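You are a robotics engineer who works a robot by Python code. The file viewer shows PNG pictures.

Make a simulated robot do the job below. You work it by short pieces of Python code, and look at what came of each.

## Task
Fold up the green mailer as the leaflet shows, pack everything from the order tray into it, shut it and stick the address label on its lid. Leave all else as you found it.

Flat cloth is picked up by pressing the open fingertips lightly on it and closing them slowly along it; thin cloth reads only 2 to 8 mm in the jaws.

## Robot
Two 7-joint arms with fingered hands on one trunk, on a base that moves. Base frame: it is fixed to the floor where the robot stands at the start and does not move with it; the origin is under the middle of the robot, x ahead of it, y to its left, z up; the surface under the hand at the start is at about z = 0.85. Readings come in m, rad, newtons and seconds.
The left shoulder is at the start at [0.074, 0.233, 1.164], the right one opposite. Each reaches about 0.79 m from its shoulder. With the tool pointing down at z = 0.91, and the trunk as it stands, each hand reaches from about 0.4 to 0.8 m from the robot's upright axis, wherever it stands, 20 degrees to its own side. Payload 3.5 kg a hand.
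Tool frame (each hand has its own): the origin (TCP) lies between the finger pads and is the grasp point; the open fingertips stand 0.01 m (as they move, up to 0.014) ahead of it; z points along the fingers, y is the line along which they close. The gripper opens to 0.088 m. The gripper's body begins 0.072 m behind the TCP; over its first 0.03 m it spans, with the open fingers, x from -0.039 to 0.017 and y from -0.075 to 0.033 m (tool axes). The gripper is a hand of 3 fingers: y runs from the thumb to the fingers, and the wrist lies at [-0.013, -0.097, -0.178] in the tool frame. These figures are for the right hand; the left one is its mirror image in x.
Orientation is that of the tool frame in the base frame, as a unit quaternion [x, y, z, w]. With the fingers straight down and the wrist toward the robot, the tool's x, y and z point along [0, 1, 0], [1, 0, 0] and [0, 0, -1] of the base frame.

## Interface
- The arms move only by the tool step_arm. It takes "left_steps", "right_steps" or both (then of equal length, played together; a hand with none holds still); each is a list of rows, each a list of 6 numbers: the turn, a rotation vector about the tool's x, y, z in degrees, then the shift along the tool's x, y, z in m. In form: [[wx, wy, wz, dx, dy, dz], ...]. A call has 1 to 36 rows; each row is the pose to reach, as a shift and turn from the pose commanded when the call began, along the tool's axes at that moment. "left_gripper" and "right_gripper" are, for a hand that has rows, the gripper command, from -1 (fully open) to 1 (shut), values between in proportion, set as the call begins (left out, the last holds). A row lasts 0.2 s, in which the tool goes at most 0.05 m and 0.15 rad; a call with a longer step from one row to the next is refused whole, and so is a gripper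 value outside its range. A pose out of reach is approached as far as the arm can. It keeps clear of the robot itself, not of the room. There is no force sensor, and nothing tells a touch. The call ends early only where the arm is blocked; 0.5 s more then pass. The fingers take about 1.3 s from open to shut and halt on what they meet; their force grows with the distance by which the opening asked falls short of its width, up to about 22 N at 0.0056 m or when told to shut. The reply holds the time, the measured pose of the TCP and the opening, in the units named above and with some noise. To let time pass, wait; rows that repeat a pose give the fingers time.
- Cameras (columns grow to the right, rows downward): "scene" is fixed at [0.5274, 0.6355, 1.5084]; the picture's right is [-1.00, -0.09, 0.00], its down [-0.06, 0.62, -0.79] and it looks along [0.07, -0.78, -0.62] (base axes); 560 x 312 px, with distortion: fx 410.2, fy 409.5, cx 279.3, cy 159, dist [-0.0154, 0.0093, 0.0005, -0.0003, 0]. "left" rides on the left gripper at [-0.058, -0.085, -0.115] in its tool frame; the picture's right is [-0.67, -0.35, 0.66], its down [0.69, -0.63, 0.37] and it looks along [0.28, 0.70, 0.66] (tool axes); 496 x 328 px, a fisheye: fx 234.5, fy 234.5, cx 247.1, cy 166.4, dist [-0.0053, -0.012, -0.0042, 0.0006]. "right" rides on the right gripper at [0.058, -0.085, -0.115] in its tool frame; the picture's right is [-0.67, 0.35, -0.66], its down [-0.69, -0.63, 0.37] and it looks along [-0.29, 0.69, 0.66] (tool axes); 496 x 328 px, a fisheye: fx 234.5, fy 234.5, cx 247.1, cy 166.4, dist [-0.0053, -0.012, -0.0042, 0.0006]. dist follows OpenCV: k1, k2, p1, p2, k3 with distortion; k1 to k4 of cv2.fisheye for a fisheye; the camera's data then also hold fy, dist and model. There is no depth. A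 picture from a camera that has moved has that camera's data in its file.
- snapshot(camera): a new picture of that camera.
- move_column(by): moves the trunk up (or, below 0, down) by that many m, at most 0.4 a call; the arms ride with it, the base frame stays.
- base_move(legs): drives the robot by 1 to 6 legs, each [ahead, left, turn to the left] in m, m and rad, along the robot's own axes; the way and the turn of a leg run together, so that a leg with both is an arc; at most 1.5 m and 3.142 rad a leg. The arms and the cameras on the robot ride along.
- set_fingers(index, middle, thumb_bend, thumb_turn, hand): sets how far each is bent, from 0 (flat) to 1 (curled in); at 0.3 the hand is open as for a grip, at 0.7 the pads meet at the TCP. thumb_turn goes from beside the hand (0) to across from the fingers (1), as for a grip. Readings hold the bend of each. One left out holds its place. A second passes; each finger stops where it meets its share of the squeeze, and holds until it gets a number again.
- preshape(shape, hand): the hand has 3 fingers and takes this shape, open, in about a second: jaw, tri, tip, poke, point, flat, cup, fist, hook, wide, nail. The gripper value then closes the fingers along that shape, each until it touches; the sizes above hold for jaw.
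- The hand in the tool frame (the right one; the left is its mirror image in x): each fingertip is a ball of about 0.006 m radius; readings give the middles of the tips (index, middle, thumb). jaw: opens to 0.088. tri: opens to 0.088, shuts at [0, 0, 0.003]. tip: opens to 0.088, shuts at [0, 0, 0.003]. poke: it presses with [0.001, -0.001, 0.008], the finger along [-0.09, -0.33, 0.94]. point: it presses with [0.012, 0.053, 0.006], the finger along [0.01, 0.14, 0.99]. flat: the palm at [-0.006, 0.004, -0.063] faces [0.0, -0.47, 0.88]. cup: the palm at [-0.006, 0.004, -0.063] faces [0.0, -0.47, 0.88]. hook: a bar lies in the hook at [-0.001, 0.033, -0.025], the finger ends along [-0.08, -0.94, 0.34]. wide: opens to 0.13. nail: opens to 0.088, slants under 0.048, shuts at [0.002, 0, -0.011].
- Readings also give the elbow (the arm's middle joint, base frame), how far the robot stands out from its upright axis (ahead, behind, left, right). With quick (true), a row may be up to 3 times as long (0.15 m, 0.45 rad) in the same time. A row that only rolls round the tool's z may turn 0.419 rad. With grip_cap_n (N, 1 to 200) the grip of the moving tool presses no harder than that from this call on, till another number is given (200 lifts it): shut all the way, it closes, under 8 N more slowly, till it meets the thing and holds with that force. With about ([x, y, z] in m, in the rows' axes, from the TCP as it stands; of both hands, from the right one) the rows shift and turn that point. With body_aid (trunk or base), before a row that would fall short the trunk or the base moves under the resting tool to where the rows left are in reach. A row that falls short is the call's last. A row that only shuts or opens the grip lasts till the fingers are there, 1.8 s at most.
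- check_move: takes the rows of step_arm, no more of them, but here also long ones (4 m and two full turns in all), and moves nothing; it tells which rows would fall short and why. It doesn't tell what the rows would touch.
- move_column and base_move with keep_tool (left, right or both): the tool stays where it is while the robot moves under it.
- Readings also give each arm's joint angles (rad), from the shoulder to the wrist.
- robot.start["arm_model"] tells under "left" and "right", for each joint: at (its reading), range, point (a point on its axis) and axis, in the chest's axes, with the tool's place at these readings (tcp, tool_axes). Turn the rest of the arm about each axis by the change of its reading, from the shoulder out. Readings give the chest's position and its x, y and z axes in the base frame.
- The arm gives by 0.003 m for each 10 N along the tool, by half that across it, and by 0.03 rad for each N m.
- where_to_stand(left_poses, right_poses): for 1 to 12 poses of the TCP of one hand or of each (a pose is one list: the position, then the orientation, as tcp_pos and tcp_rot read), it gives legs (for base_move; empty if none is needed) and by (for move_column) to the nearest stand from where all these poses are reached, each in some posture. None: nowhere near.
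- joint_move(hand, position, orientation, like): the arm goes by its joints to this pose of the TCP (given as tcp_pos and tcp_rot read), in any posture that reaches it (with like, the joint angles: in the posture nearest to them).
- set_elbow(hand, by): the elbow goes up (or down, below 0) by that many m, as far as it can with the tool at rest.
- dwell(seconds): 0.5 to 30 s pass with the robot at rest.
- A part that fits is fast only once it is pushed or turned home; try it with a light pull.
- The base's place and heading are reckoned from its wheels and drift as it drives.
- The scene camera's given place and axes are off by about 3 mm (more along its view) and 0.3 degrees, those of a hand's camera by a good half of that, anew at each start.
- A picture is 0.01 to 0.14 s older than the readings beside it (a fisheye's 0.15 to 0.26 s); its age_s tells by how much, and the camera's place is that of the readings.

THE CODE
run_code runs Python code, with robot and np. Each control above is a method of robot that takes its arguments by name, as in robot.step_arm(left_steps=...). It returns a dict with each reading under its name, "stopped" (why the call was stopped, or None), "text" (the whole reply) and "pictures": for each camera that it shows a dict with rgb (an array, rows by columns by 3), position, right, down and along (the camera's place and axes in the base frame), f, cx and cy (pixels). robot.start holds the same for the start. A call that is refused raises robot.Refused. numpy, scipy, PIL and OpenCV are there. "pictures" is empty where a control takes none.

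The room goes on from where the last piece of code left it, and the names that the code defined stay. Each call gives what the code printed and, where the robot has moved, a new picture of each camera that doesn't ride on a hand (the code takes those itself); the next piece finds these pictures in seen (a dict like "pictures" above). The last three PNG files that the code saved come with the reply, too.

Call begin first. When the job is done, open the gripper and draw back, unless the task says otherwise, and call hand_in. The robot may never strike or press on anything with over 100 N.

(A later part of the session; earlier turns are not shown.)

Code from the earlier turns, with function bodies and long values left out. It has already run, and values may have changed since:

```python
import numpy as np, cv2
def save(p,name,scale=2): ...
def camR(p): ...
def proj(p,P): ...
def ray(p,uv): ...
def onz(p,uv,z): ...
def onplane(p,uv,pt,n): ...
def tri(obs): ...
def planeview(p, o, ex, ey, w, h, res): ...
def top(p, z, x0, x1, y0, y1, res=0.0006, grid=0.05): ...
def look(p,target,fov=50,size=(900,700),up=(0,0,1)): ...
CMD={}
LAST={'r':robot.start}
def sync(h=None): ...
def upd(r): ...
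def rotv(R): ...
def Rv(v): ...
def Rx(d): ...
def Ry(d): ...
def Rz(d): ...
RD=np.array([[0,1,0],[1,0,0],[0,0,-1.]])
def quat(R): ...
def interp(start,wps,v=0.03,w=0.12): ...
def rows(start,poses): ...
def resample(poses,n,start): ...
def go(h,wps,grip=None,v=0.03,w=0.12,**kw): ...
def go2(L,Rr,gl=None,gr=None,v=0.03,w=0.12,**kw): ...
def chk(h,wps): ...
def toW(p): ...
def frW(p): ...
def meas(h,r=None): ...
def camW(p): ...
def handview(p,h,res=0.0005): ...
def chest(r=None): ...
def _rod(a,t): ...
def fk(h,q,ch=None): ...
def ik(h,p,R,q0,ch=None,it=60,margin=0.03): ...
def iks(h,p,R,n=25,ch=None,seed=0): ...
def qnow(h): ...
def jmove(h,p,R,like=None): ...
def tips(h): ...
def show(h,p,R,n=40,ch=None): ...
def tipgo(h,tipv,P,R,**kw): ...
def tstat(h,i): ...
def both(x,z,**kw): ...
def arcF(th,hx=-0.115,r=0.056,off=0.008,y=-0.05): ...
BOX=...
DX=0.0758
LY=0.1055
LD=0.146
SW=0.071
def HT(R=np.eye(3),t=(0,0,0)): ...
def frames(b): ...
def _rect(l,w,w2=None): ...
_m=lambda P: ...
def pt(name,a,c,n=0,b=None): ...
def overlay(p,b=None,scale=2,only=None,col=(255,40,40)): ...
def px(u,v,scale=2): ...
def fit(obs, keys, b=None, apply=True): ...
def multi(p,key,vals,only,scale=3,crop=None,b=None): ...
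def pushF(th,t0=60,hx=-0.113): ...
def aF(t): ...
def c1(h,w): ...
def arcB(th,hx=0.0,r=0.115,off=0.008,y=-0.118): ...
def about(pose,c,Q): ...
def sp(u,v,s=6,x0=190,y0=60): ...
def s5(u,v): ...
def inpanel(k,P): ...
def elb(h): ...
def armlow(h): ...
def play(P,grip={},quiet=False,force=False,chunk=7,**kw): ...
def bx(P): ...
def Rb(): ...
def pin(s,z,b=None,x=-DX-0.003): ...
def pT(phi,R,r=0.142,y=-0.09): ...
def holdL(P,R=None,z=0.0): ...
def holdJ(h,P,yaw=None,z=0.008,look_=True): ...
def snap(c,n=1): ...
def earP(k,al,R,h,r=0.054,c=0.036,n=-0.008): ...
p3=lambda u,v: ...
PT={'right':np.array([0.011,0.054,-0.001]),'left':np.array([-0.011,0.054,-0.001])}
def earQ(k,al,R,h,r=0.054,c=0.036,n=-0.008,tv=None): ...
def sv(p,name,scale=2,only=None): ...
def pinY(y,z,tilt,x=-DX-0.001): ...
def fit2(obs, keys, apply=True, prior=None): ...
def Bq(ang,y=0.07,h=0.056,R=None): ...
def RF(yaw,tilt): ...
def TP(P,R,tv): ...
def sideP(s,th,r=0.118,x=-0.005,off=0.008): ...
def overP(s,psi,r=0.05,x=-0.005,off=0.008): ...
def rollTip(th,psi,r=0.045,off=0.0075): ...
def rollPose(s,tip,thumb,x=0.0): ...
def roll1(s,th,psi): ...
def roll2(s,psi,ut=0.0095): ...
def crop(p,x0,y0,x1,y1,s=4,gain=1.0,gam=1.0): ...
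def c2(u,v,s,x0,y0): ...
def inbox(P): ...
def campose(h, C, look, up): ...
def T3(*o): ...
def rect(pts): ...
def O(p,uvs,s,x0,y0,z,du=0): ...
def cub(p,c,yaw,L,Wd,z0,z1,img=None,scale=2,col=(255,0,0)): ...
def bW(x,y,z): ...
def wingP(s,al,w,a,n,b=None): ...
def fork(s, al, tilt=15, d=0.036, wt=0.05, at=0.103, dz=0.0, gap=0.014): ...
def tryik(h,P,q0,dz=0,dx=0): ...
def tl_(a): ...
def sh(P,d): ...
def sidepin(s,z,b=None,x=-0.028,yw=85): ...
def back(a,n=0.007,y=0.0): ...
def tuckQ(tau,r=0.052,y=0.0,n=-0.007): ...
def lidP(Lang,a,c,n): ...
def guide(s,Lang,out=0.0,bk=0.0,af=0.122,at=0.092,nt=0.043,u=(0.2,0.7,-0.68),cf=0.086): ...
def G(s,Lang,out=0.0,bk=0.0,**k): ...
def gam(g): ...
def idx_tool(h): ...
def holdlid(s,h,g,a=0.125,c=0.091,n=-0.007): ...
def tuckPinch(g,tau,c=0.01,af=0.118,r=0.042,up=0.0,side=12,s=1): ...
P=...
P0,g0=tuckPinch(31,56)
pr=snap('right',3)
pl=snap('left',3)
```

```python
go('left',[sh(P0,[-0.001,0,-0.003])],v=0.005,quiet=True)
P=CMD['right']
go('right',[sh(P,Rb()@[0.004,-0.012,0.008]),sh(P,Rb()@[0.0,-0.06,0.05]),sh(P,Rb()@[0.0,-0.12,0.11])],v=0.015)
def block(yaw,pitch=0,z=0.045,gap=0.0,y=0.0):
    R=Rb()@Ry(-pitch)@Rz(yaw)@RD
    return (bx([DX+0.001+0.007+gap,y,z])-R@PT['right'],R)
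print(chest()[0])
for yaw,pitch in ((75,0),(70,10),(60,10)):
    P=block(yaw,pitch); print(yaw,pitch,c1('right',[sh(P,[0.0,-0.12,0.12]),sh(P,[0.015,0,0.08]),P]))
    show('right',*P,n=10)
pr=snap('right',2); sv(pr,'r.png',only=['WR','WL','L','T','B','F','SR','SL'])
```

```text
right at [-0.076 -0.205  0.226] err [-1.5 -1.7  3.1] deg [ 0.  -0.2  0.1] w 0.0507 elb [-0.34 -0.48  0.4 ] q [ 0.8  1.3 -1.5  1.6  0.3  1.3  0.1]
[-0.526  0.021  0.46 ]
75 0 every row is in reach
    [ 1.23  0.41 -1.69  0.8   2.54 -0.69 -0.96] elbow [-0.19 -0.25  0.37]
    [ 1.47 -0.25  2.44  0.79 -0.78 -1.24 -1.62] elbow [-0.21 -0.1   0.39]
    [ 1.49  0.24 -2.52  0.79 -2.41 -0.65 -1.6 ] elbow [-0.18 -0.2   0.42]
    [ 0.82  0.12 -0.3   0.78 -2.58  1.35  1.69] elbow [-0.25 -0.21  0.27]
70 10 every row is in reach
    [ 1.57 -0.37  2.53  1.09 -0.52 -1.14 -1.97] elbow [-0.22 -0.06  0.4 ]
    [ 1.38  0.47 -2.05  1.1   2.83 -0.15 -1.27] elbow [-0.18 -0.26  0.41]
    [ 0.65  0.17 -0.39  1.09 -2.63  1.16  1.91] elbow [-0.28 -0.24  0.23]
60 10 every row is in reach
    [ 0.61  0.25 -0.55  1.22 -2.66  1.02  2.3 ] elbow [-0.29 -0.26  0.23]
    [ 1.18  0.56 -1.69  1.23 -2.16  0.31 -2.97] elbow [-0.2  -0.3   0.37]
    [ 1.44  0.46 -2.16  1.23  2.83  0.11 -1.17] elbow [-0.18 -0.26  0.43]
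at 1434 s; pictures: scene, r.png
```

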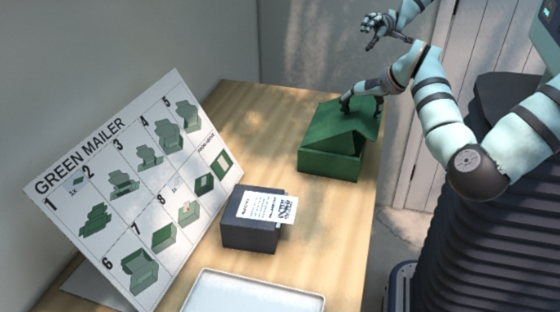

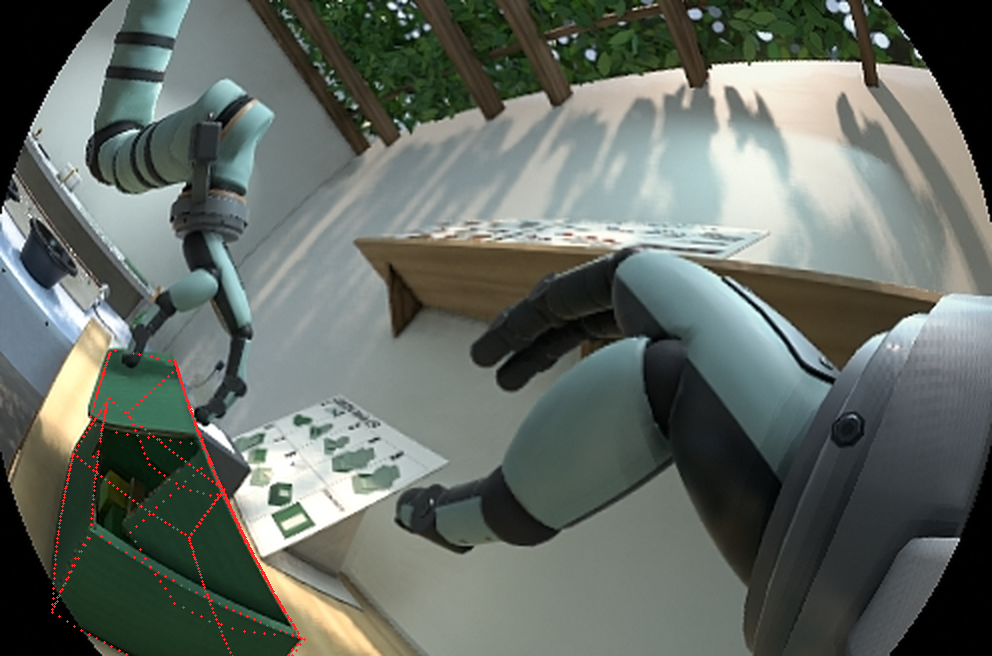

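```python
upd(robot.preshape(shape='point',hand='right')); sync('right')
P=block(76,0,z=0.04,gap=0.001,y=0.008)
go('right',[sh(P,[0.0,-0.13,0.13])],v=0.025)
go('right',[sh(P,[0.015,-0.03,0.08]),sh(P,[0.012,0,0.0])],v=0.02)
upd(robot.dwell(seconds=0.5))
print([inbox(t).round(3).tolist() for t in tips('right')])
pr=snap('right',2); sv(pr,'r.png',only=['WR','WL','L','T','B','F','SR','SL'])
pl=snap('left',2); sv(pl,'l.png',only=['WL','WR','L','T','B','F','SL','SR'])
```

```text
right at [ 0.046 -0.157  0.169] err [ 0.1  1.6 -0.8] deg [ 0.2 -0.  -0.2] w 0.0001 elb [-0.19 -0.32  0.53] q [ 1.7  0.7 -2.3  1.2 -0.1  0.7  1.3]
right at [ 0.059 -0.028  0.041] err [0.6 0.9 0.6] deg [ 0.2  0.1 -0.2] w 0.0001 elb [-0.18 -0.2   0.39] q [ 1.4  0.2 -2.2  0.6 -0.1  0.7  1.4]
[[0.095, 0.008, 0.039], [0.099, -0.053, 0.087], [0.085, -0.017, 0.062]]
at 1443 s; pictures: scene, r.png, l.png
```

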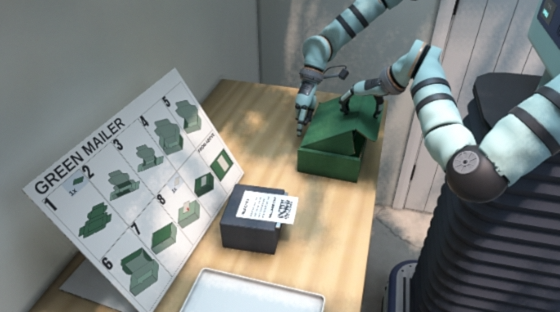

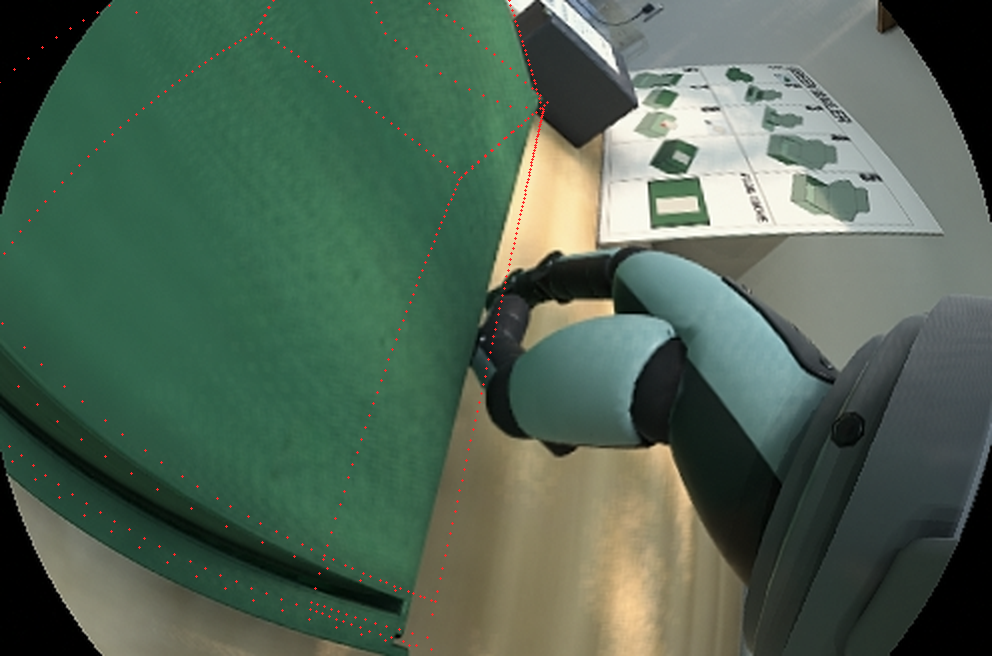

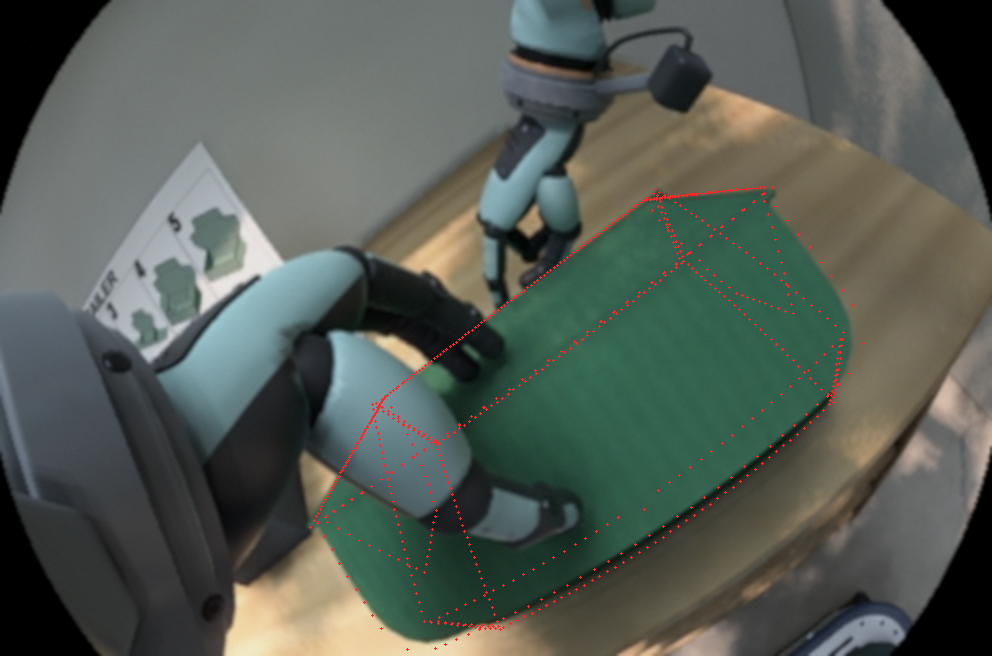

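```python
P=CMD['right']; go('right',[sh(P,Rb()@[-0.001,0.02,-0.01])],v=0.006,quiet=True)
print([inbox(t).round(3).tolist() for t in tips('right')])
cor=np.array([-0.001,-0.002,-0.002])
for tau in (68,80,92,104):
    P,g=tuckPinch(31,tau); go('left',[sh(P,cor)],grip=g,v=0.005,w=0.06,quiet=True,grip_cap_n=12)
    BOX['T']=tau
    print(tau,LAST['r']['left_grip_width'],inpanel('L',tips('left')[1]).round(3),inpanel('T',tips('left')[2]).round(3))
pl=snap('left',2); sv(pl,'l.png',only=['WL','WR','L','T','B','F','SL','SR'])
ps=snap('scene',3); save(crop(ps,560,100,860,380,5),'s.png',1)
pr=snap('right',2); sv(pr,'r.png',only=['WR','WL','L','T','B','F','SR','SL'])
```

```text
[[0.095, 0.029, 0.028], [0.1, -0.032, 0.076], [0.086, 0.004, 0.052]]
68 0.0554 [ 0.116  0.016 -0.006] [ 0.044  0.01  -0.007]
80 0.0536 [ 0.116  0.018 -0.006] [ 0.044  0.009 -0.008]
92 0.0501 [ 0.117  0.016 -0.006] [ 0.045  0.007 -0.011]
104 0.0457 [ 0.118  0.015 -0.005] [ 0.045  0.008 -0.011]
at 1450 s; pictures: scene, l.png, s.png, r.png
```

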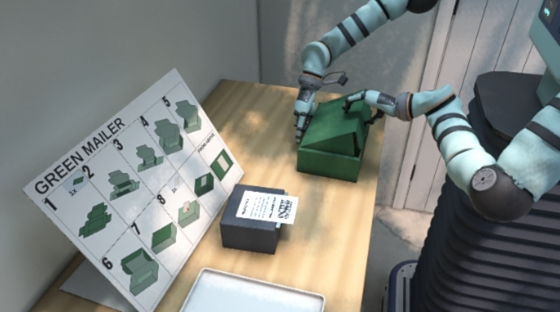

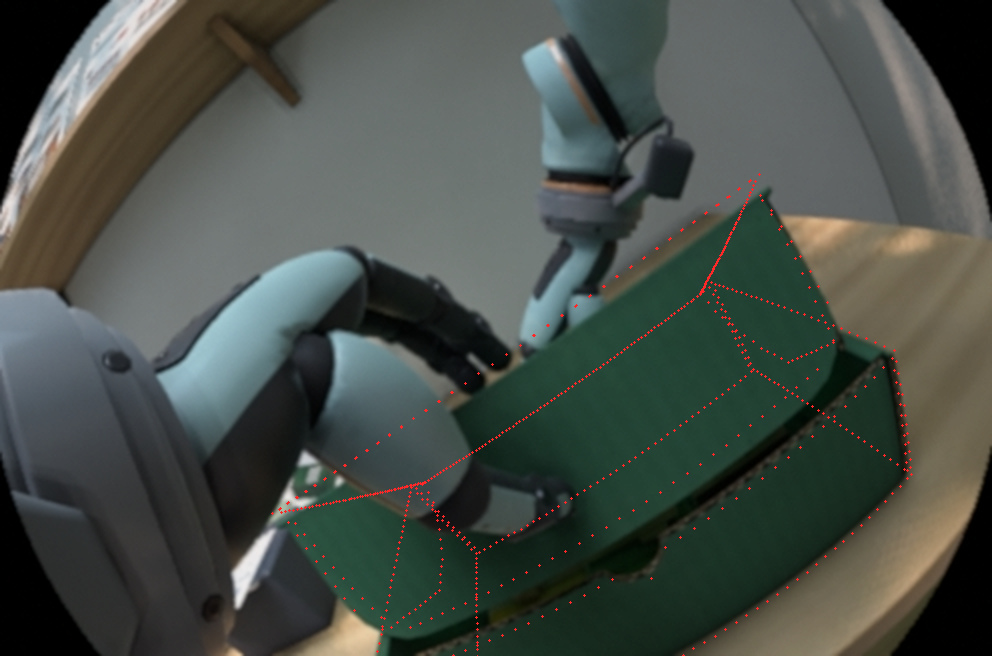

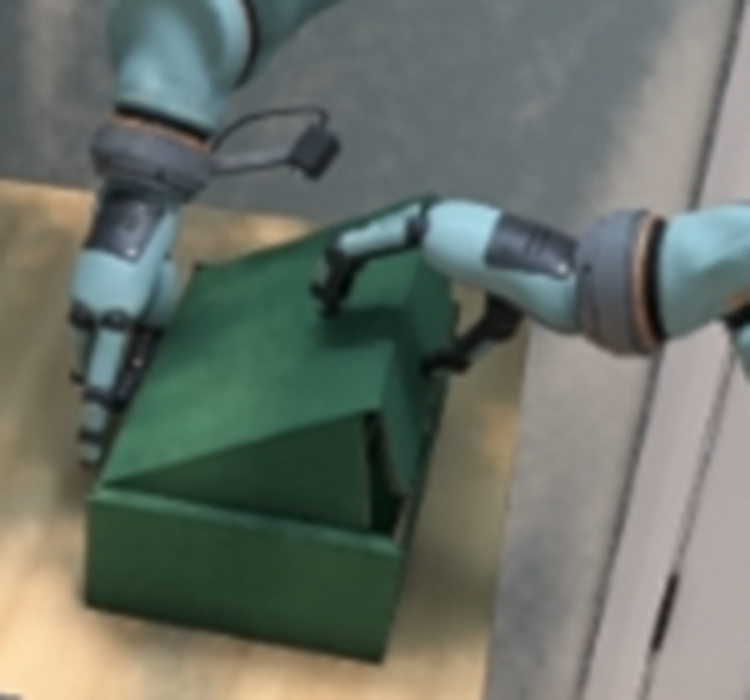

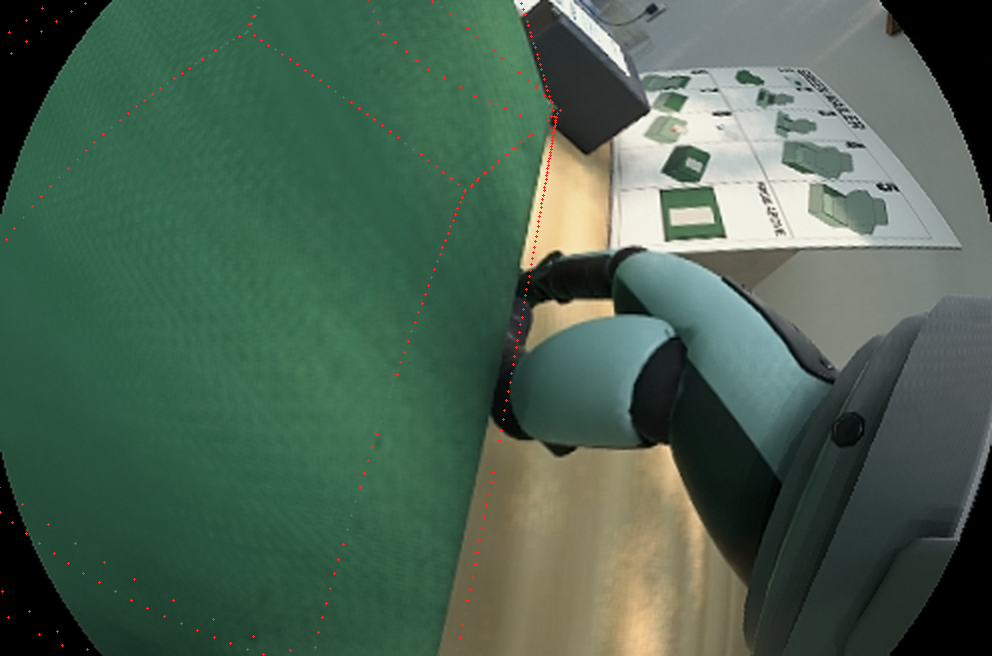

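```python
fit2([(pl,'L',LD,-LY,771,188),(pl,'L',LD,LY,281,521),(pl,'T',0.064,0.085,414,638),(pl,'T',0.048,-0.101,838,345),(pl,'SR',0,-DX,909,475),(pl,'SR',SW,-DX,893,355)],['x','y','yaw','L','T'],apply=False)
save(multi(pl,'T',[96,101,106],['T','F'],scale=2,b=dict(BOX,L=61.5,yaw=BOX['yaw']-0.7)),'l.png',1)
for tau in (96,100,104,108):
    for g in (29,26,24,22):
        print(tau,g,inbox(pt('T',0.064,0,0,dict(BOX,L=gam(g),T=tau)))[[0,2]].round(4),end='; ')
    print()
```

```text
{'x': -0.0309, 'y': 0.0228, 'yaw': -5.6456, 'L': 62.3489, 'T': 98.926} res [ 1.   4.8  1.6  1.5  0.3 -0.2  0.5 -7.6 -0.5  3.9 -1.   1.6]
96 29 [-0.077  0.081]; 96 26 [-0.077  0.073]; 96 24 [-0.077  0.068]; 96 22 [-0.077  0.063]; 
100 29 [-0.073  0.08 ]; 100 26 [-0.073  0.072]; 100 24 [-0.073  0.067]; 100 22 [-0.073  0.062]; 
104 29 [-0.069  0.079]; 104 26 [-0.069  0.071]; 104 24 [-0.069  0.066]; 104 22 [-0.069  0.061]; 
108 29 [-0.064  0.077]; 108 26 [-0.064  0.07 ]; 108 24 [-0.064  0.065]; 108 22 [-0.064  0.06 ];
at 1450 s; pictures: l.png
```

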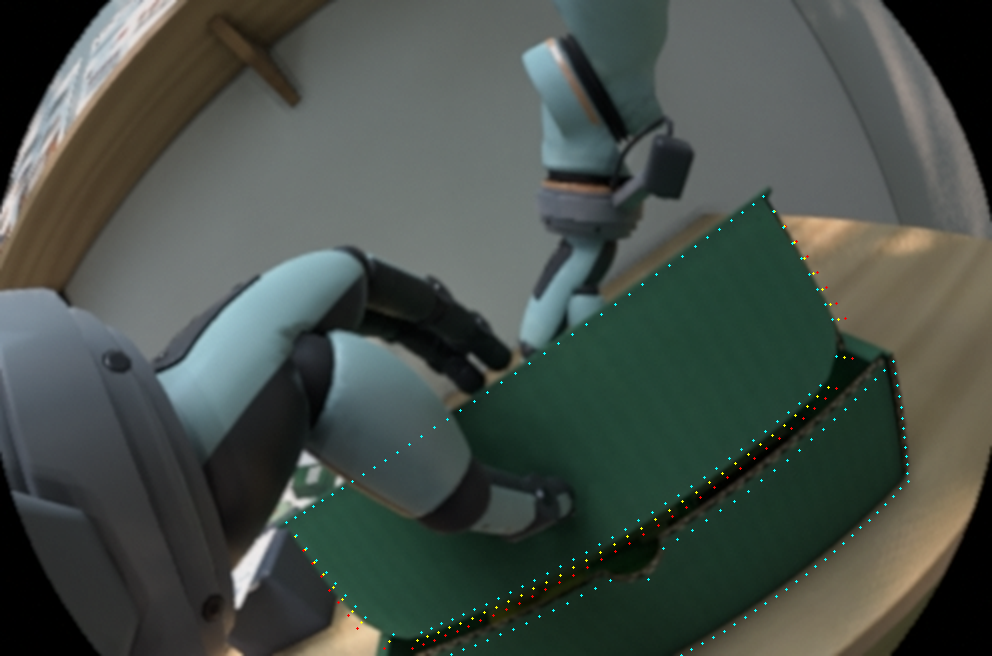

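```python
P,g=tuckPinch(31,111); go('left',[sh(P,cor)],grip=g,v=0.005,w=0.06,quiet=True)
print(LAST['r']['left_grip_width'],inpanel('L',tips('left')[1]).round(3),inpanel('T',tips('left')[2]).round(3))
pl=snap('left',2); save(pl,'l0.png')
go('left',[sh(tuckPinch(q,111)[0],cor) for q in (28,25.5)],v=0.004,w=0.04)
BOX['L']=gam(23.5); BOX['T']=108
pl=snap('left',2); save(pl,'l.png')
ps=snap('scene',3); save(crop(ps,560,100,860,380,5),'s.png',1)
```

```text
0.0421 [ 0.116  0.016 -0.005] [ 0.044  0.008 -0.004]
left at [-0.085  0.035  0.111] err [-1.4  1.4  0.2] deg [ 0.1  0.1 -0.2] w 0.0414 elb [-0.34  0.38  0.23] q [ 0.5  0.5 -1.3  1.9 -0.5 -1.3  2.2]
at 1452 s; pictures: scene, l0.png, l.png, s.png
```

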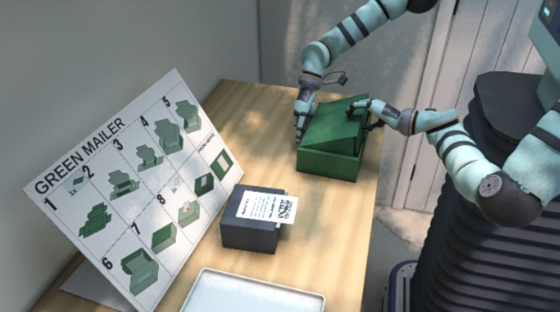

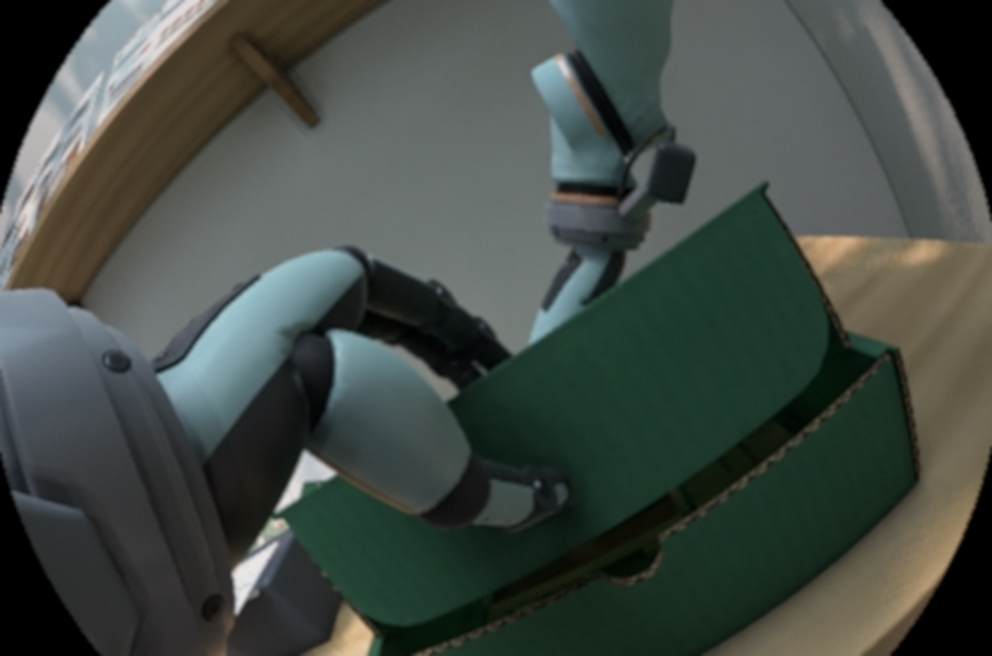

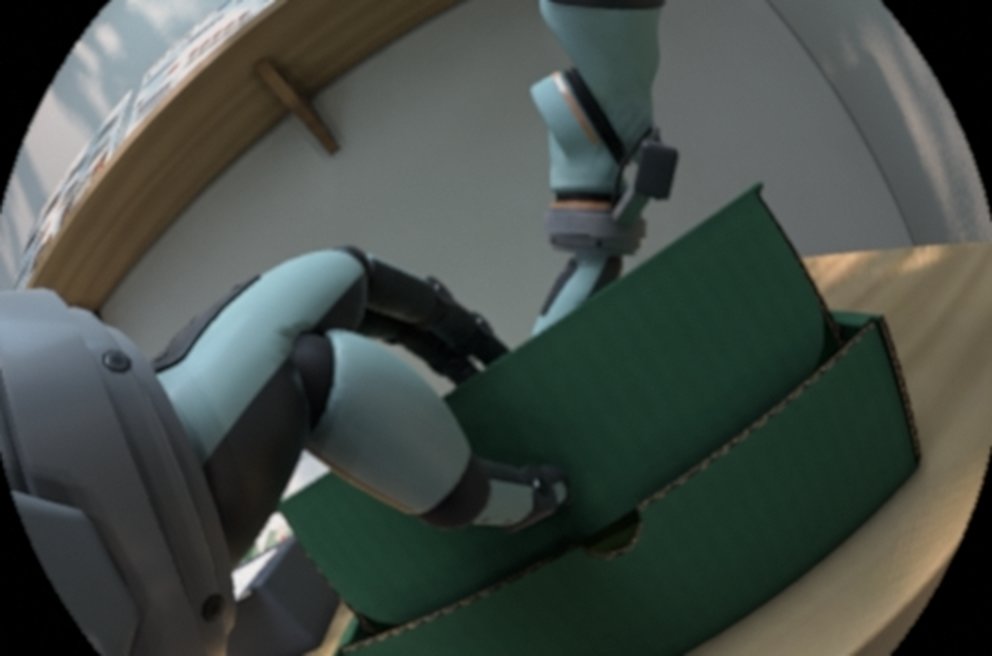

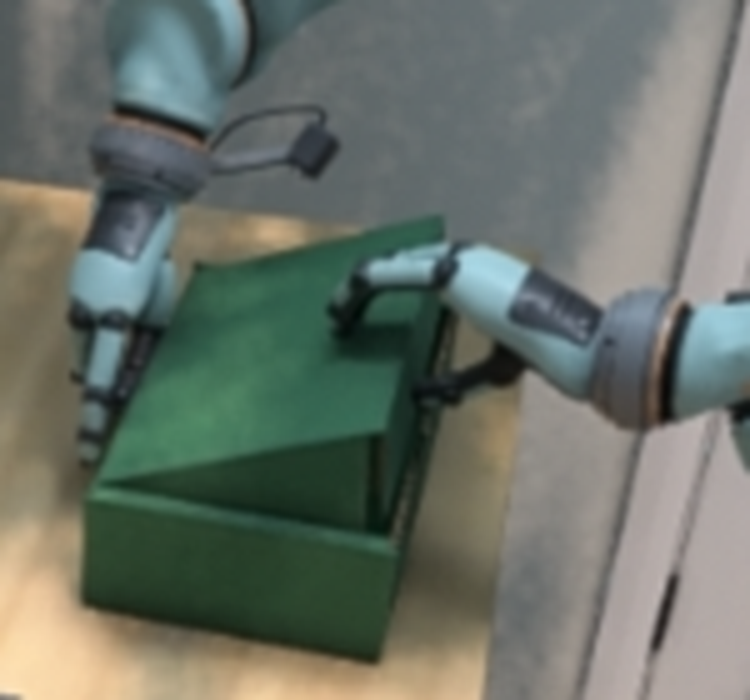

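```python
go('left',[sh(tuckPinch(q,110)[0],cor) for q in (23,21)],v=0.004,w=0.04,quiet=True)
print([inbox(t).round(3).tolist() for t in tips('left')])
# swing the thumb away about the fingertips
for k in range(2):
    P=CMD['left']; c=tips('left')[1]
    P1=about(P,c,Rb()@Ry(9)@Rb().T); go('left',[P1],v=0.006,w=0.05,quiet=True)
    print([inbox(t).round(3).tolist() for t in tips('left')])
pl=snap('left',2); save(pl,'l.png')
ps=snap('scene',3); save(crop(ps,560,100,860,380,5),'s.png',1)
```

```text
[[-0.033, 0.004, 0.118], [-0.031, 0.016, 0.115], [-0.071, 0.009, 0.079]]
[[-0.034, 0.004, 0.119], [-0.032, 0.018, 0.117], [-0.076, 0.009, 0.085]]
[[-0.031, 0.004, 0.121], [-0.03, 0.017, 0.117], [-0.078, 0.009, 0.095]]
at 1456 s; pictures: scene, l.png, s.png
```

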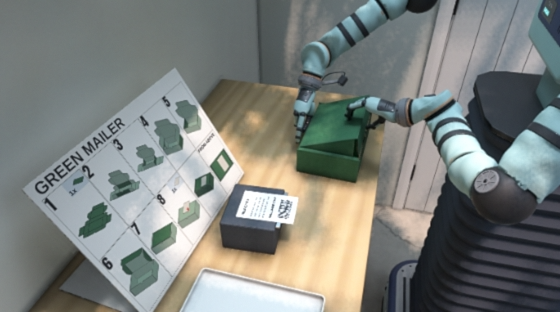

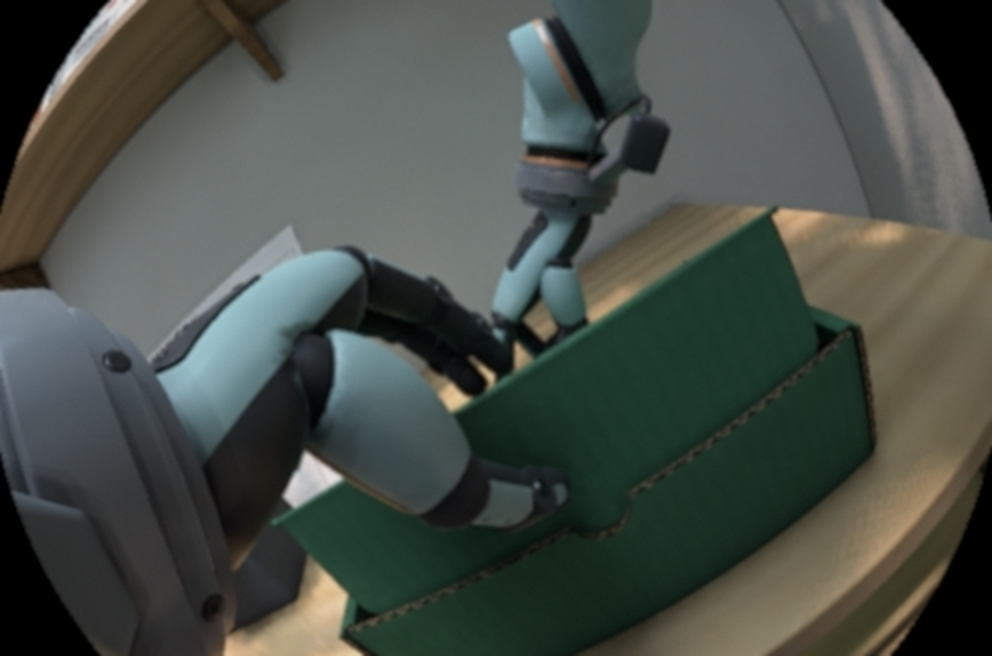

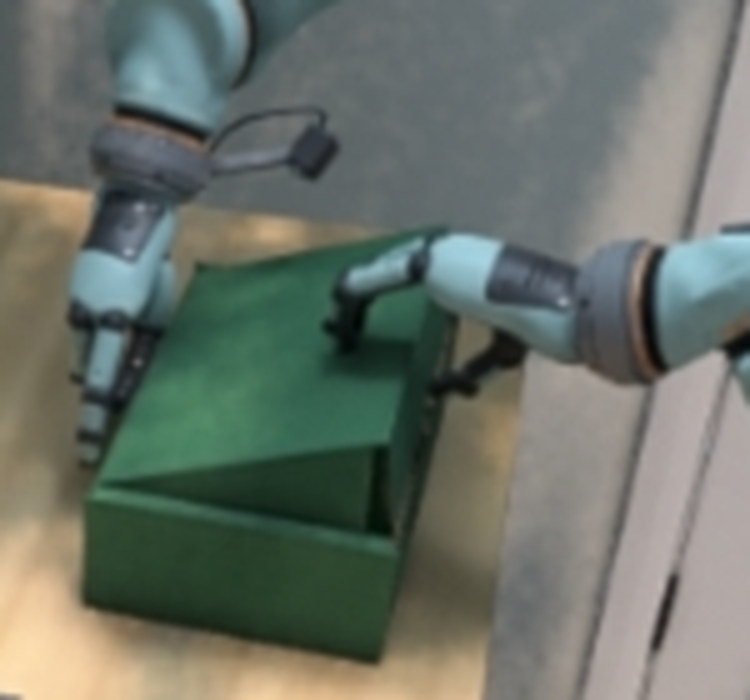

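```python
P=CMD['left']; c=tips('left')[1]
print('tilt',np.degrees(np.arcsin(P[1][2,1])))
P1=about(P,c,Rb()@Ry(24)@Rb().T); go('left',[about(P,c,Rb()@Ry(12)@Rb().T),P1],v=0.008,w=0.06,quiet=True)
print([inbox(t).round(3).tolist() for t in tips('left')])
mt=np.array(LAST['r']['left_fingertips'][1]); R=CMD['left'][1]
def pressP(g,a=0.118,c=0.016,n=-0.0065): return (lidP(gam(g),a,c,n)-R@mt,R)
go('left',[pressP(g) for g in (17,13,9,5)],v=0.005)
print([inbox(t).round(3).tolist() for t in tips('left')])
pl=snap('left',2); save(pl,'l0.png')
go('left',[pressP(g) for g in (2,0)],v=0.004); upd(robot.dwell(seconds=0.5))
print([inbox(t).round(4).tolist() for t in tips('left')])
pl=snap('left',2); save(pl,'l.png')
ps=snap('scene',3); save(crop(ps,560,100,860,380,5),'s.png',1)
```

```text
tilt 29.13142942402373
[[-0.028, 0.004, 0.121], [-0.029, 0.019, 0.118], [-0.083, 0.009, 0.116]]
left at [-0.101  0.034  0.092] err [0.4 1.2 1.3] deg [-0.1 -0.1 -0.3] w 0.0418 elb [-0.3   0.38  0.25] q [ 0.6  0.6 -1.1  2.   0.5 -1.4  1.9]
[[-0.04, 0.003, 0.091], [-0.04, 0.015, 0.087], [-0.095, 0.007, 0.086]]
left at [-0.101  0.034  0.081] err [1.1 1.2 0.8] deg [-0.1  0.1 -0.1] w 0.041 elb [-0.3   0.38  0.24] q [ 0.6  0.5 -1.1  1.9  0.5 -1.4  1.9]
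[[-0.0405, 0.0032, 0.0795], [-0.0401, 0.0157, 0.0759], [-0.0953, 0.0073, 0.0749]]
at 1462 s; pictures: scene, l0.png, l.png, s.png
```

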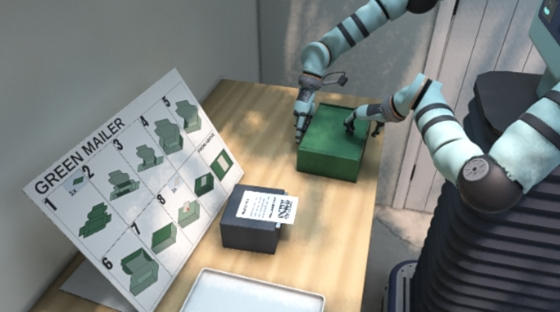

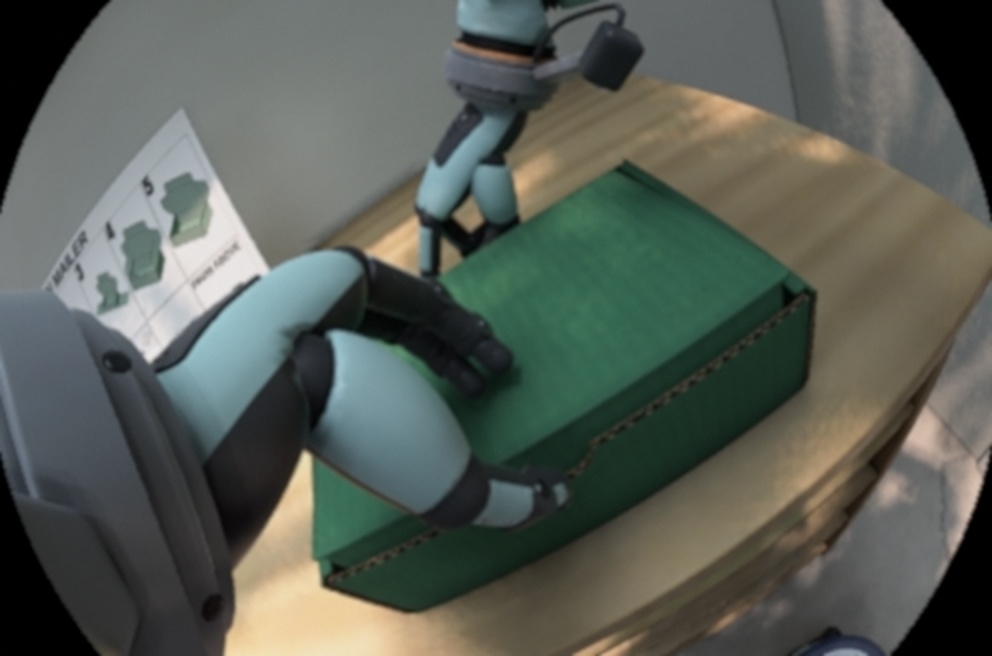

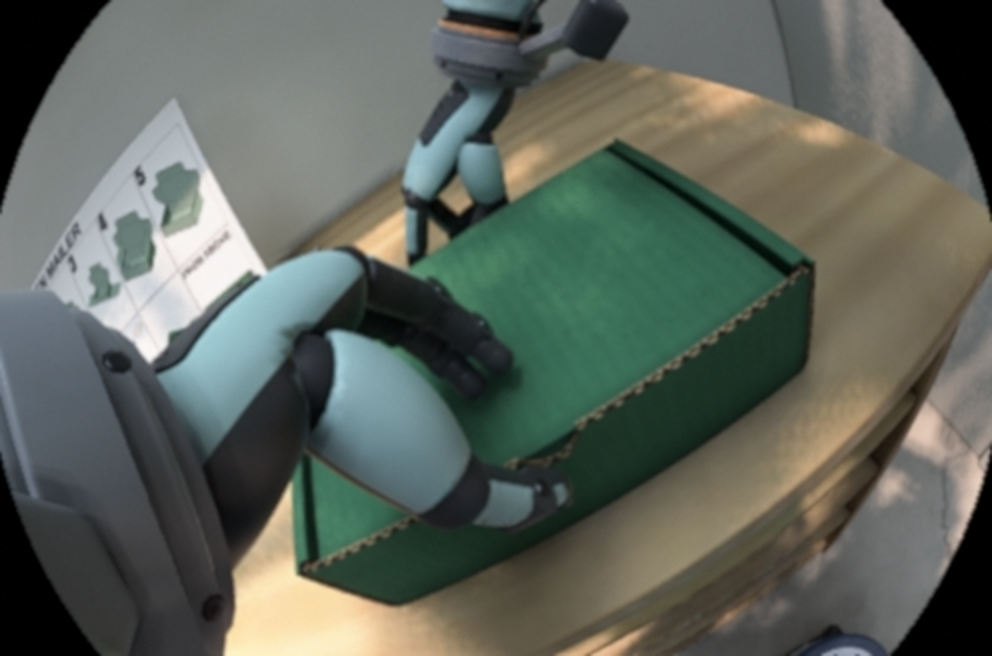

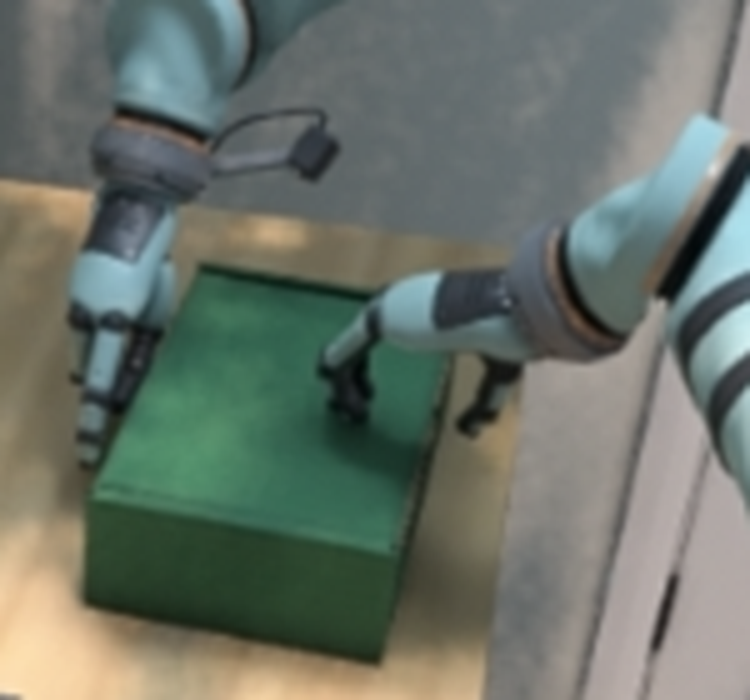

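```python
import inspect
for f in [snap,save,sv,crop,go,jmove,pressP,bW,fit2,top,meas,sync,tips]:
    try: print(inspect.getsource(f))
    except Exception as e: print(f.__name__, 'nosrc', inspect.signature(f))
print(BOX)
ps=snap('scene',1); pl=snap('left',1); pr=snap('right',1)
save(ps,'s.png',2); save(pl,'l.png',2); save(pr,'r.png',2)
```

```text
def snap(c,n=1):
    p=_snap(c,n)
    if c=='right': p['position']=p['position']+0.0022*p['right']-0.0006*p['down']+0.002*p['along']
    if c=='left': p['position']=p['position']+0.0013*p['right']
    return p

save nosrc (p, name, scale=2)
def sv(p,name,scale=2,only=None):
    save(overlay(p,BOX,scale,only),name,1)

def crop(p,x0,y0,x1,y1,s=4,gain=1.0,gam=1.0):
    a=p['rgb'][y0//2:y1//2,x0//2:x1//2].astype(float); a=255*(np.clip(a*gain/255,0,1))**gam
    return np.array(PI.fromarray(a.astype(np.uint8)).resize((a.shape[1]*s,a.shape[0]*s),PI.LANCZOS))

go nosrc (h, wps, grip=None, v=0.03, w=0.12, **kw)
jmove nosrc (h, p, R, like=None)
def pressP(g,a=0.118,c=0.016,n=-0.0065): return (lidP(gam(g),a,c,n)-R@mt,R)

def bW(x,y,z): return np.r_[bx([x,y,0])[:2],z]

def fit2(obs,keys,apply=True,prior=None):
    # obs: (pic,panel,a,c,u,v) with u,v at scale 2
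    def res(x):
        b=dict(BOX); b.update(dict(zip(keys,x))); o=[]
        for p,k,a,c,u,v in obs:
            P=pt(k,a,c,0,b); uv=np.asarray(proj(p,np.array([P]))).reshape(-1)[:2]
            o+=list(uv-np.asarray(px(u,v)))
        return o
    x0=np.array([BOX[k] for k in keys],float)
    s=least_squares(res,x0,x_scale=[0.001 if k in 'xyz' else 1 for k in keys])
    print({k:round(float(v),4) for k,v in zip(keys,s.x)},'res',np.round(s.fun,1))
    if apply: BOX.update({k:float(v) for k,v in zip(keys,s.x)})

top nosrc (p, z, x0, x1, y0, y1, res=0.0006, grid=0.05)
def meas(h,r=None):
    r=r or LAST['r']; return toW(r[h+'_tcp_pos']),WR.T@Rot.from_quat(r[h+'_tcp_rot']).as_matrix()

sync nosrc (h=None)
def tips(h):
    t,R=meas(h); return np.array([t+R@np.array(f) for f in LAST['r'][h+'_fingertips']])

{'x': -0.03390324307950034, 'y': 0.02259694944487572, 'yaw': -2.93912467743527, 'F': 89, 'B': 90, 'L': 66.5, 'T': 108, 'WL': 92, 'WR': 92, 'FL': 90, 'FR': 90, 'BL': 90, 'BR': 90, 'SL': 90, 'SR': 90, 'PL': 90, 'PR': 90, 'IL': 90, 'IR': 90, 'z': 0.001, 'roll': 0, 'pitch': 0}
at 1462 s; pictures: s.png, l.png, r.png
```

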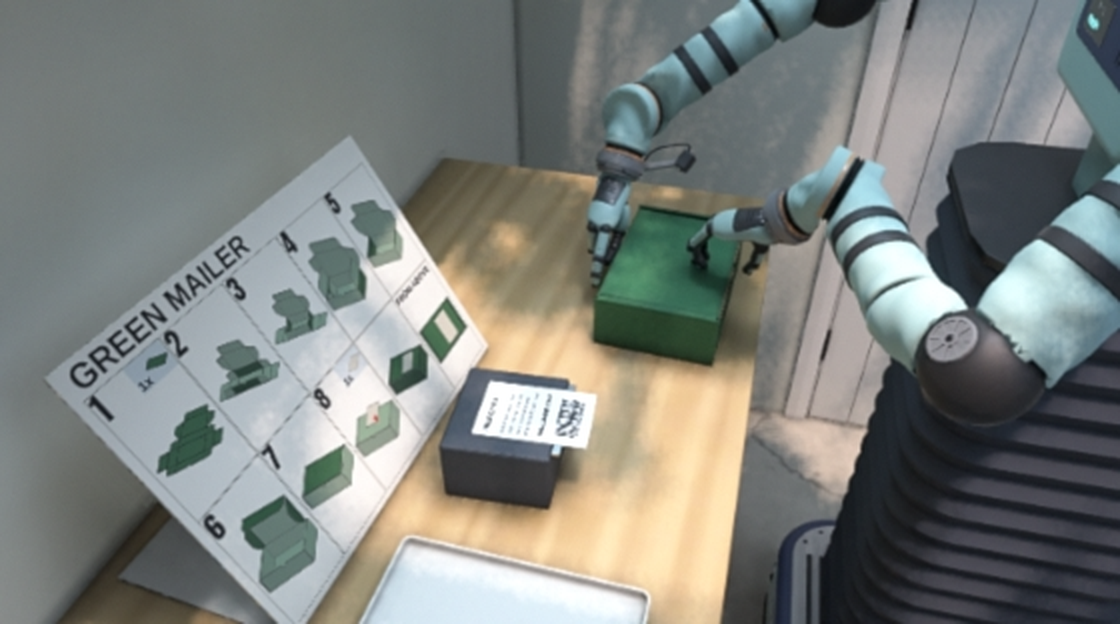

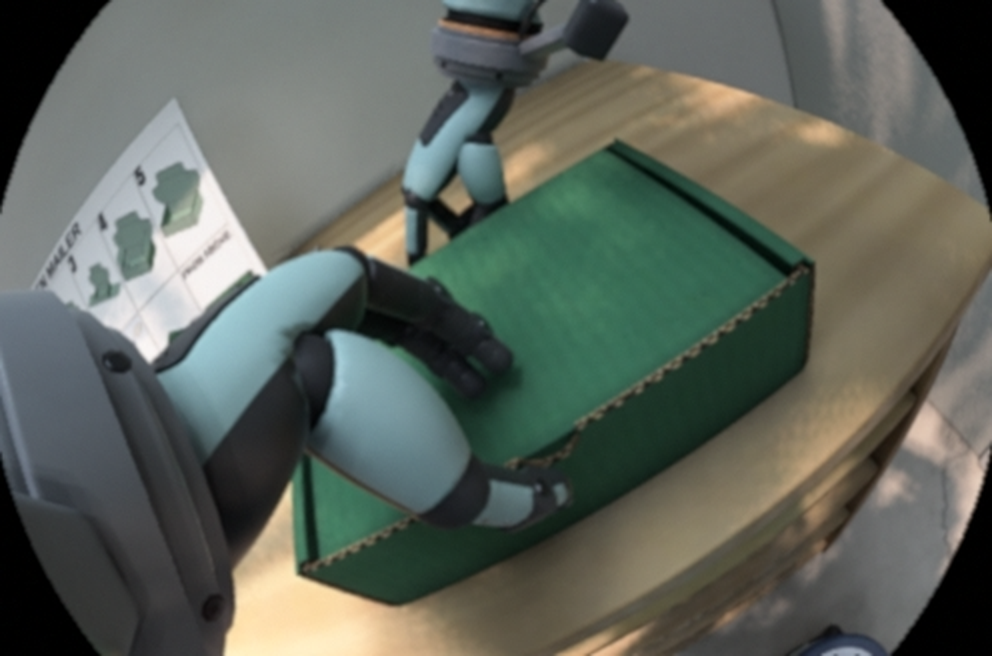

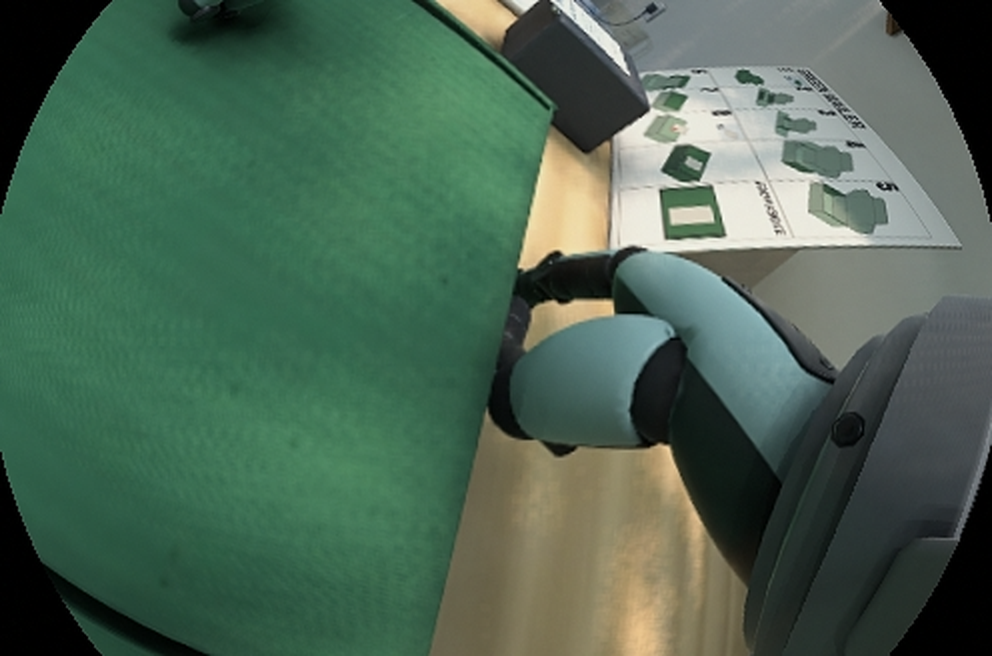

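```python
BOX.update(L=90,T=88,WL=90,WR=90)
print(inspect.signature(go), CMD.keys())
p0,R0=CMD['left']
print(p0, meas('left')[0], [inbox(t) for t in tips('left')])
go('left',[(p0+[0,0,-0.0015],R0)],v=0.003)
print(meas('left')[0], [inbox(t) for t in tips('left')])
pa=snap('left',1)
go('left',[(p0+[0,0,0.012],R0)],v=0.004)
robot.dwell(seconds=2)
pb=snap('left',1); ps=snap('scene',1)
save(pa,'a.png',2); save(pb,'b.png',2); save(crop(ps,540,140,860,400,6),'s.png',1)
```

```text
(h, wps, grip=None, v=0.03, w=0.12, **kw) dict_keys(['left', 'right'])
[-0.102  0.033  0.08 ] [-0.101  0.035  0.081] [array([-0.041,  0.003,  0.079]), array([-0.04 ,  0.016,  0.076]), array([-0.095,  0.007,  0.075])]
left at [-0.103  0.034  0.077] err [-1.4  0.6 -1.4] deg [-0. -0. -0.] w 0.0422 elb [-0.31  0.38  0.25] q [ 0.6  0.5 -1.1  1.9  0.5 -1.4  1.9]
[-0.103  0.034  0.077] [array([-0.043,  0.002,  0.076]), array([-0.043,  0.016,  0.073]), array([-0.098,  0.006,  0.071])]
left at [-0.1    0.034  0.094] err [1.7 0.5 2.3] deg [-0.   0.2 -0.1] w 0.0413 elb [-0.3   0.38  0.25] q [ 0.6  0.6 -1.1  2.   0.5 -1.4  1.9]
at 1466 s; pictures: scene, a.png, b.png, s.png
```

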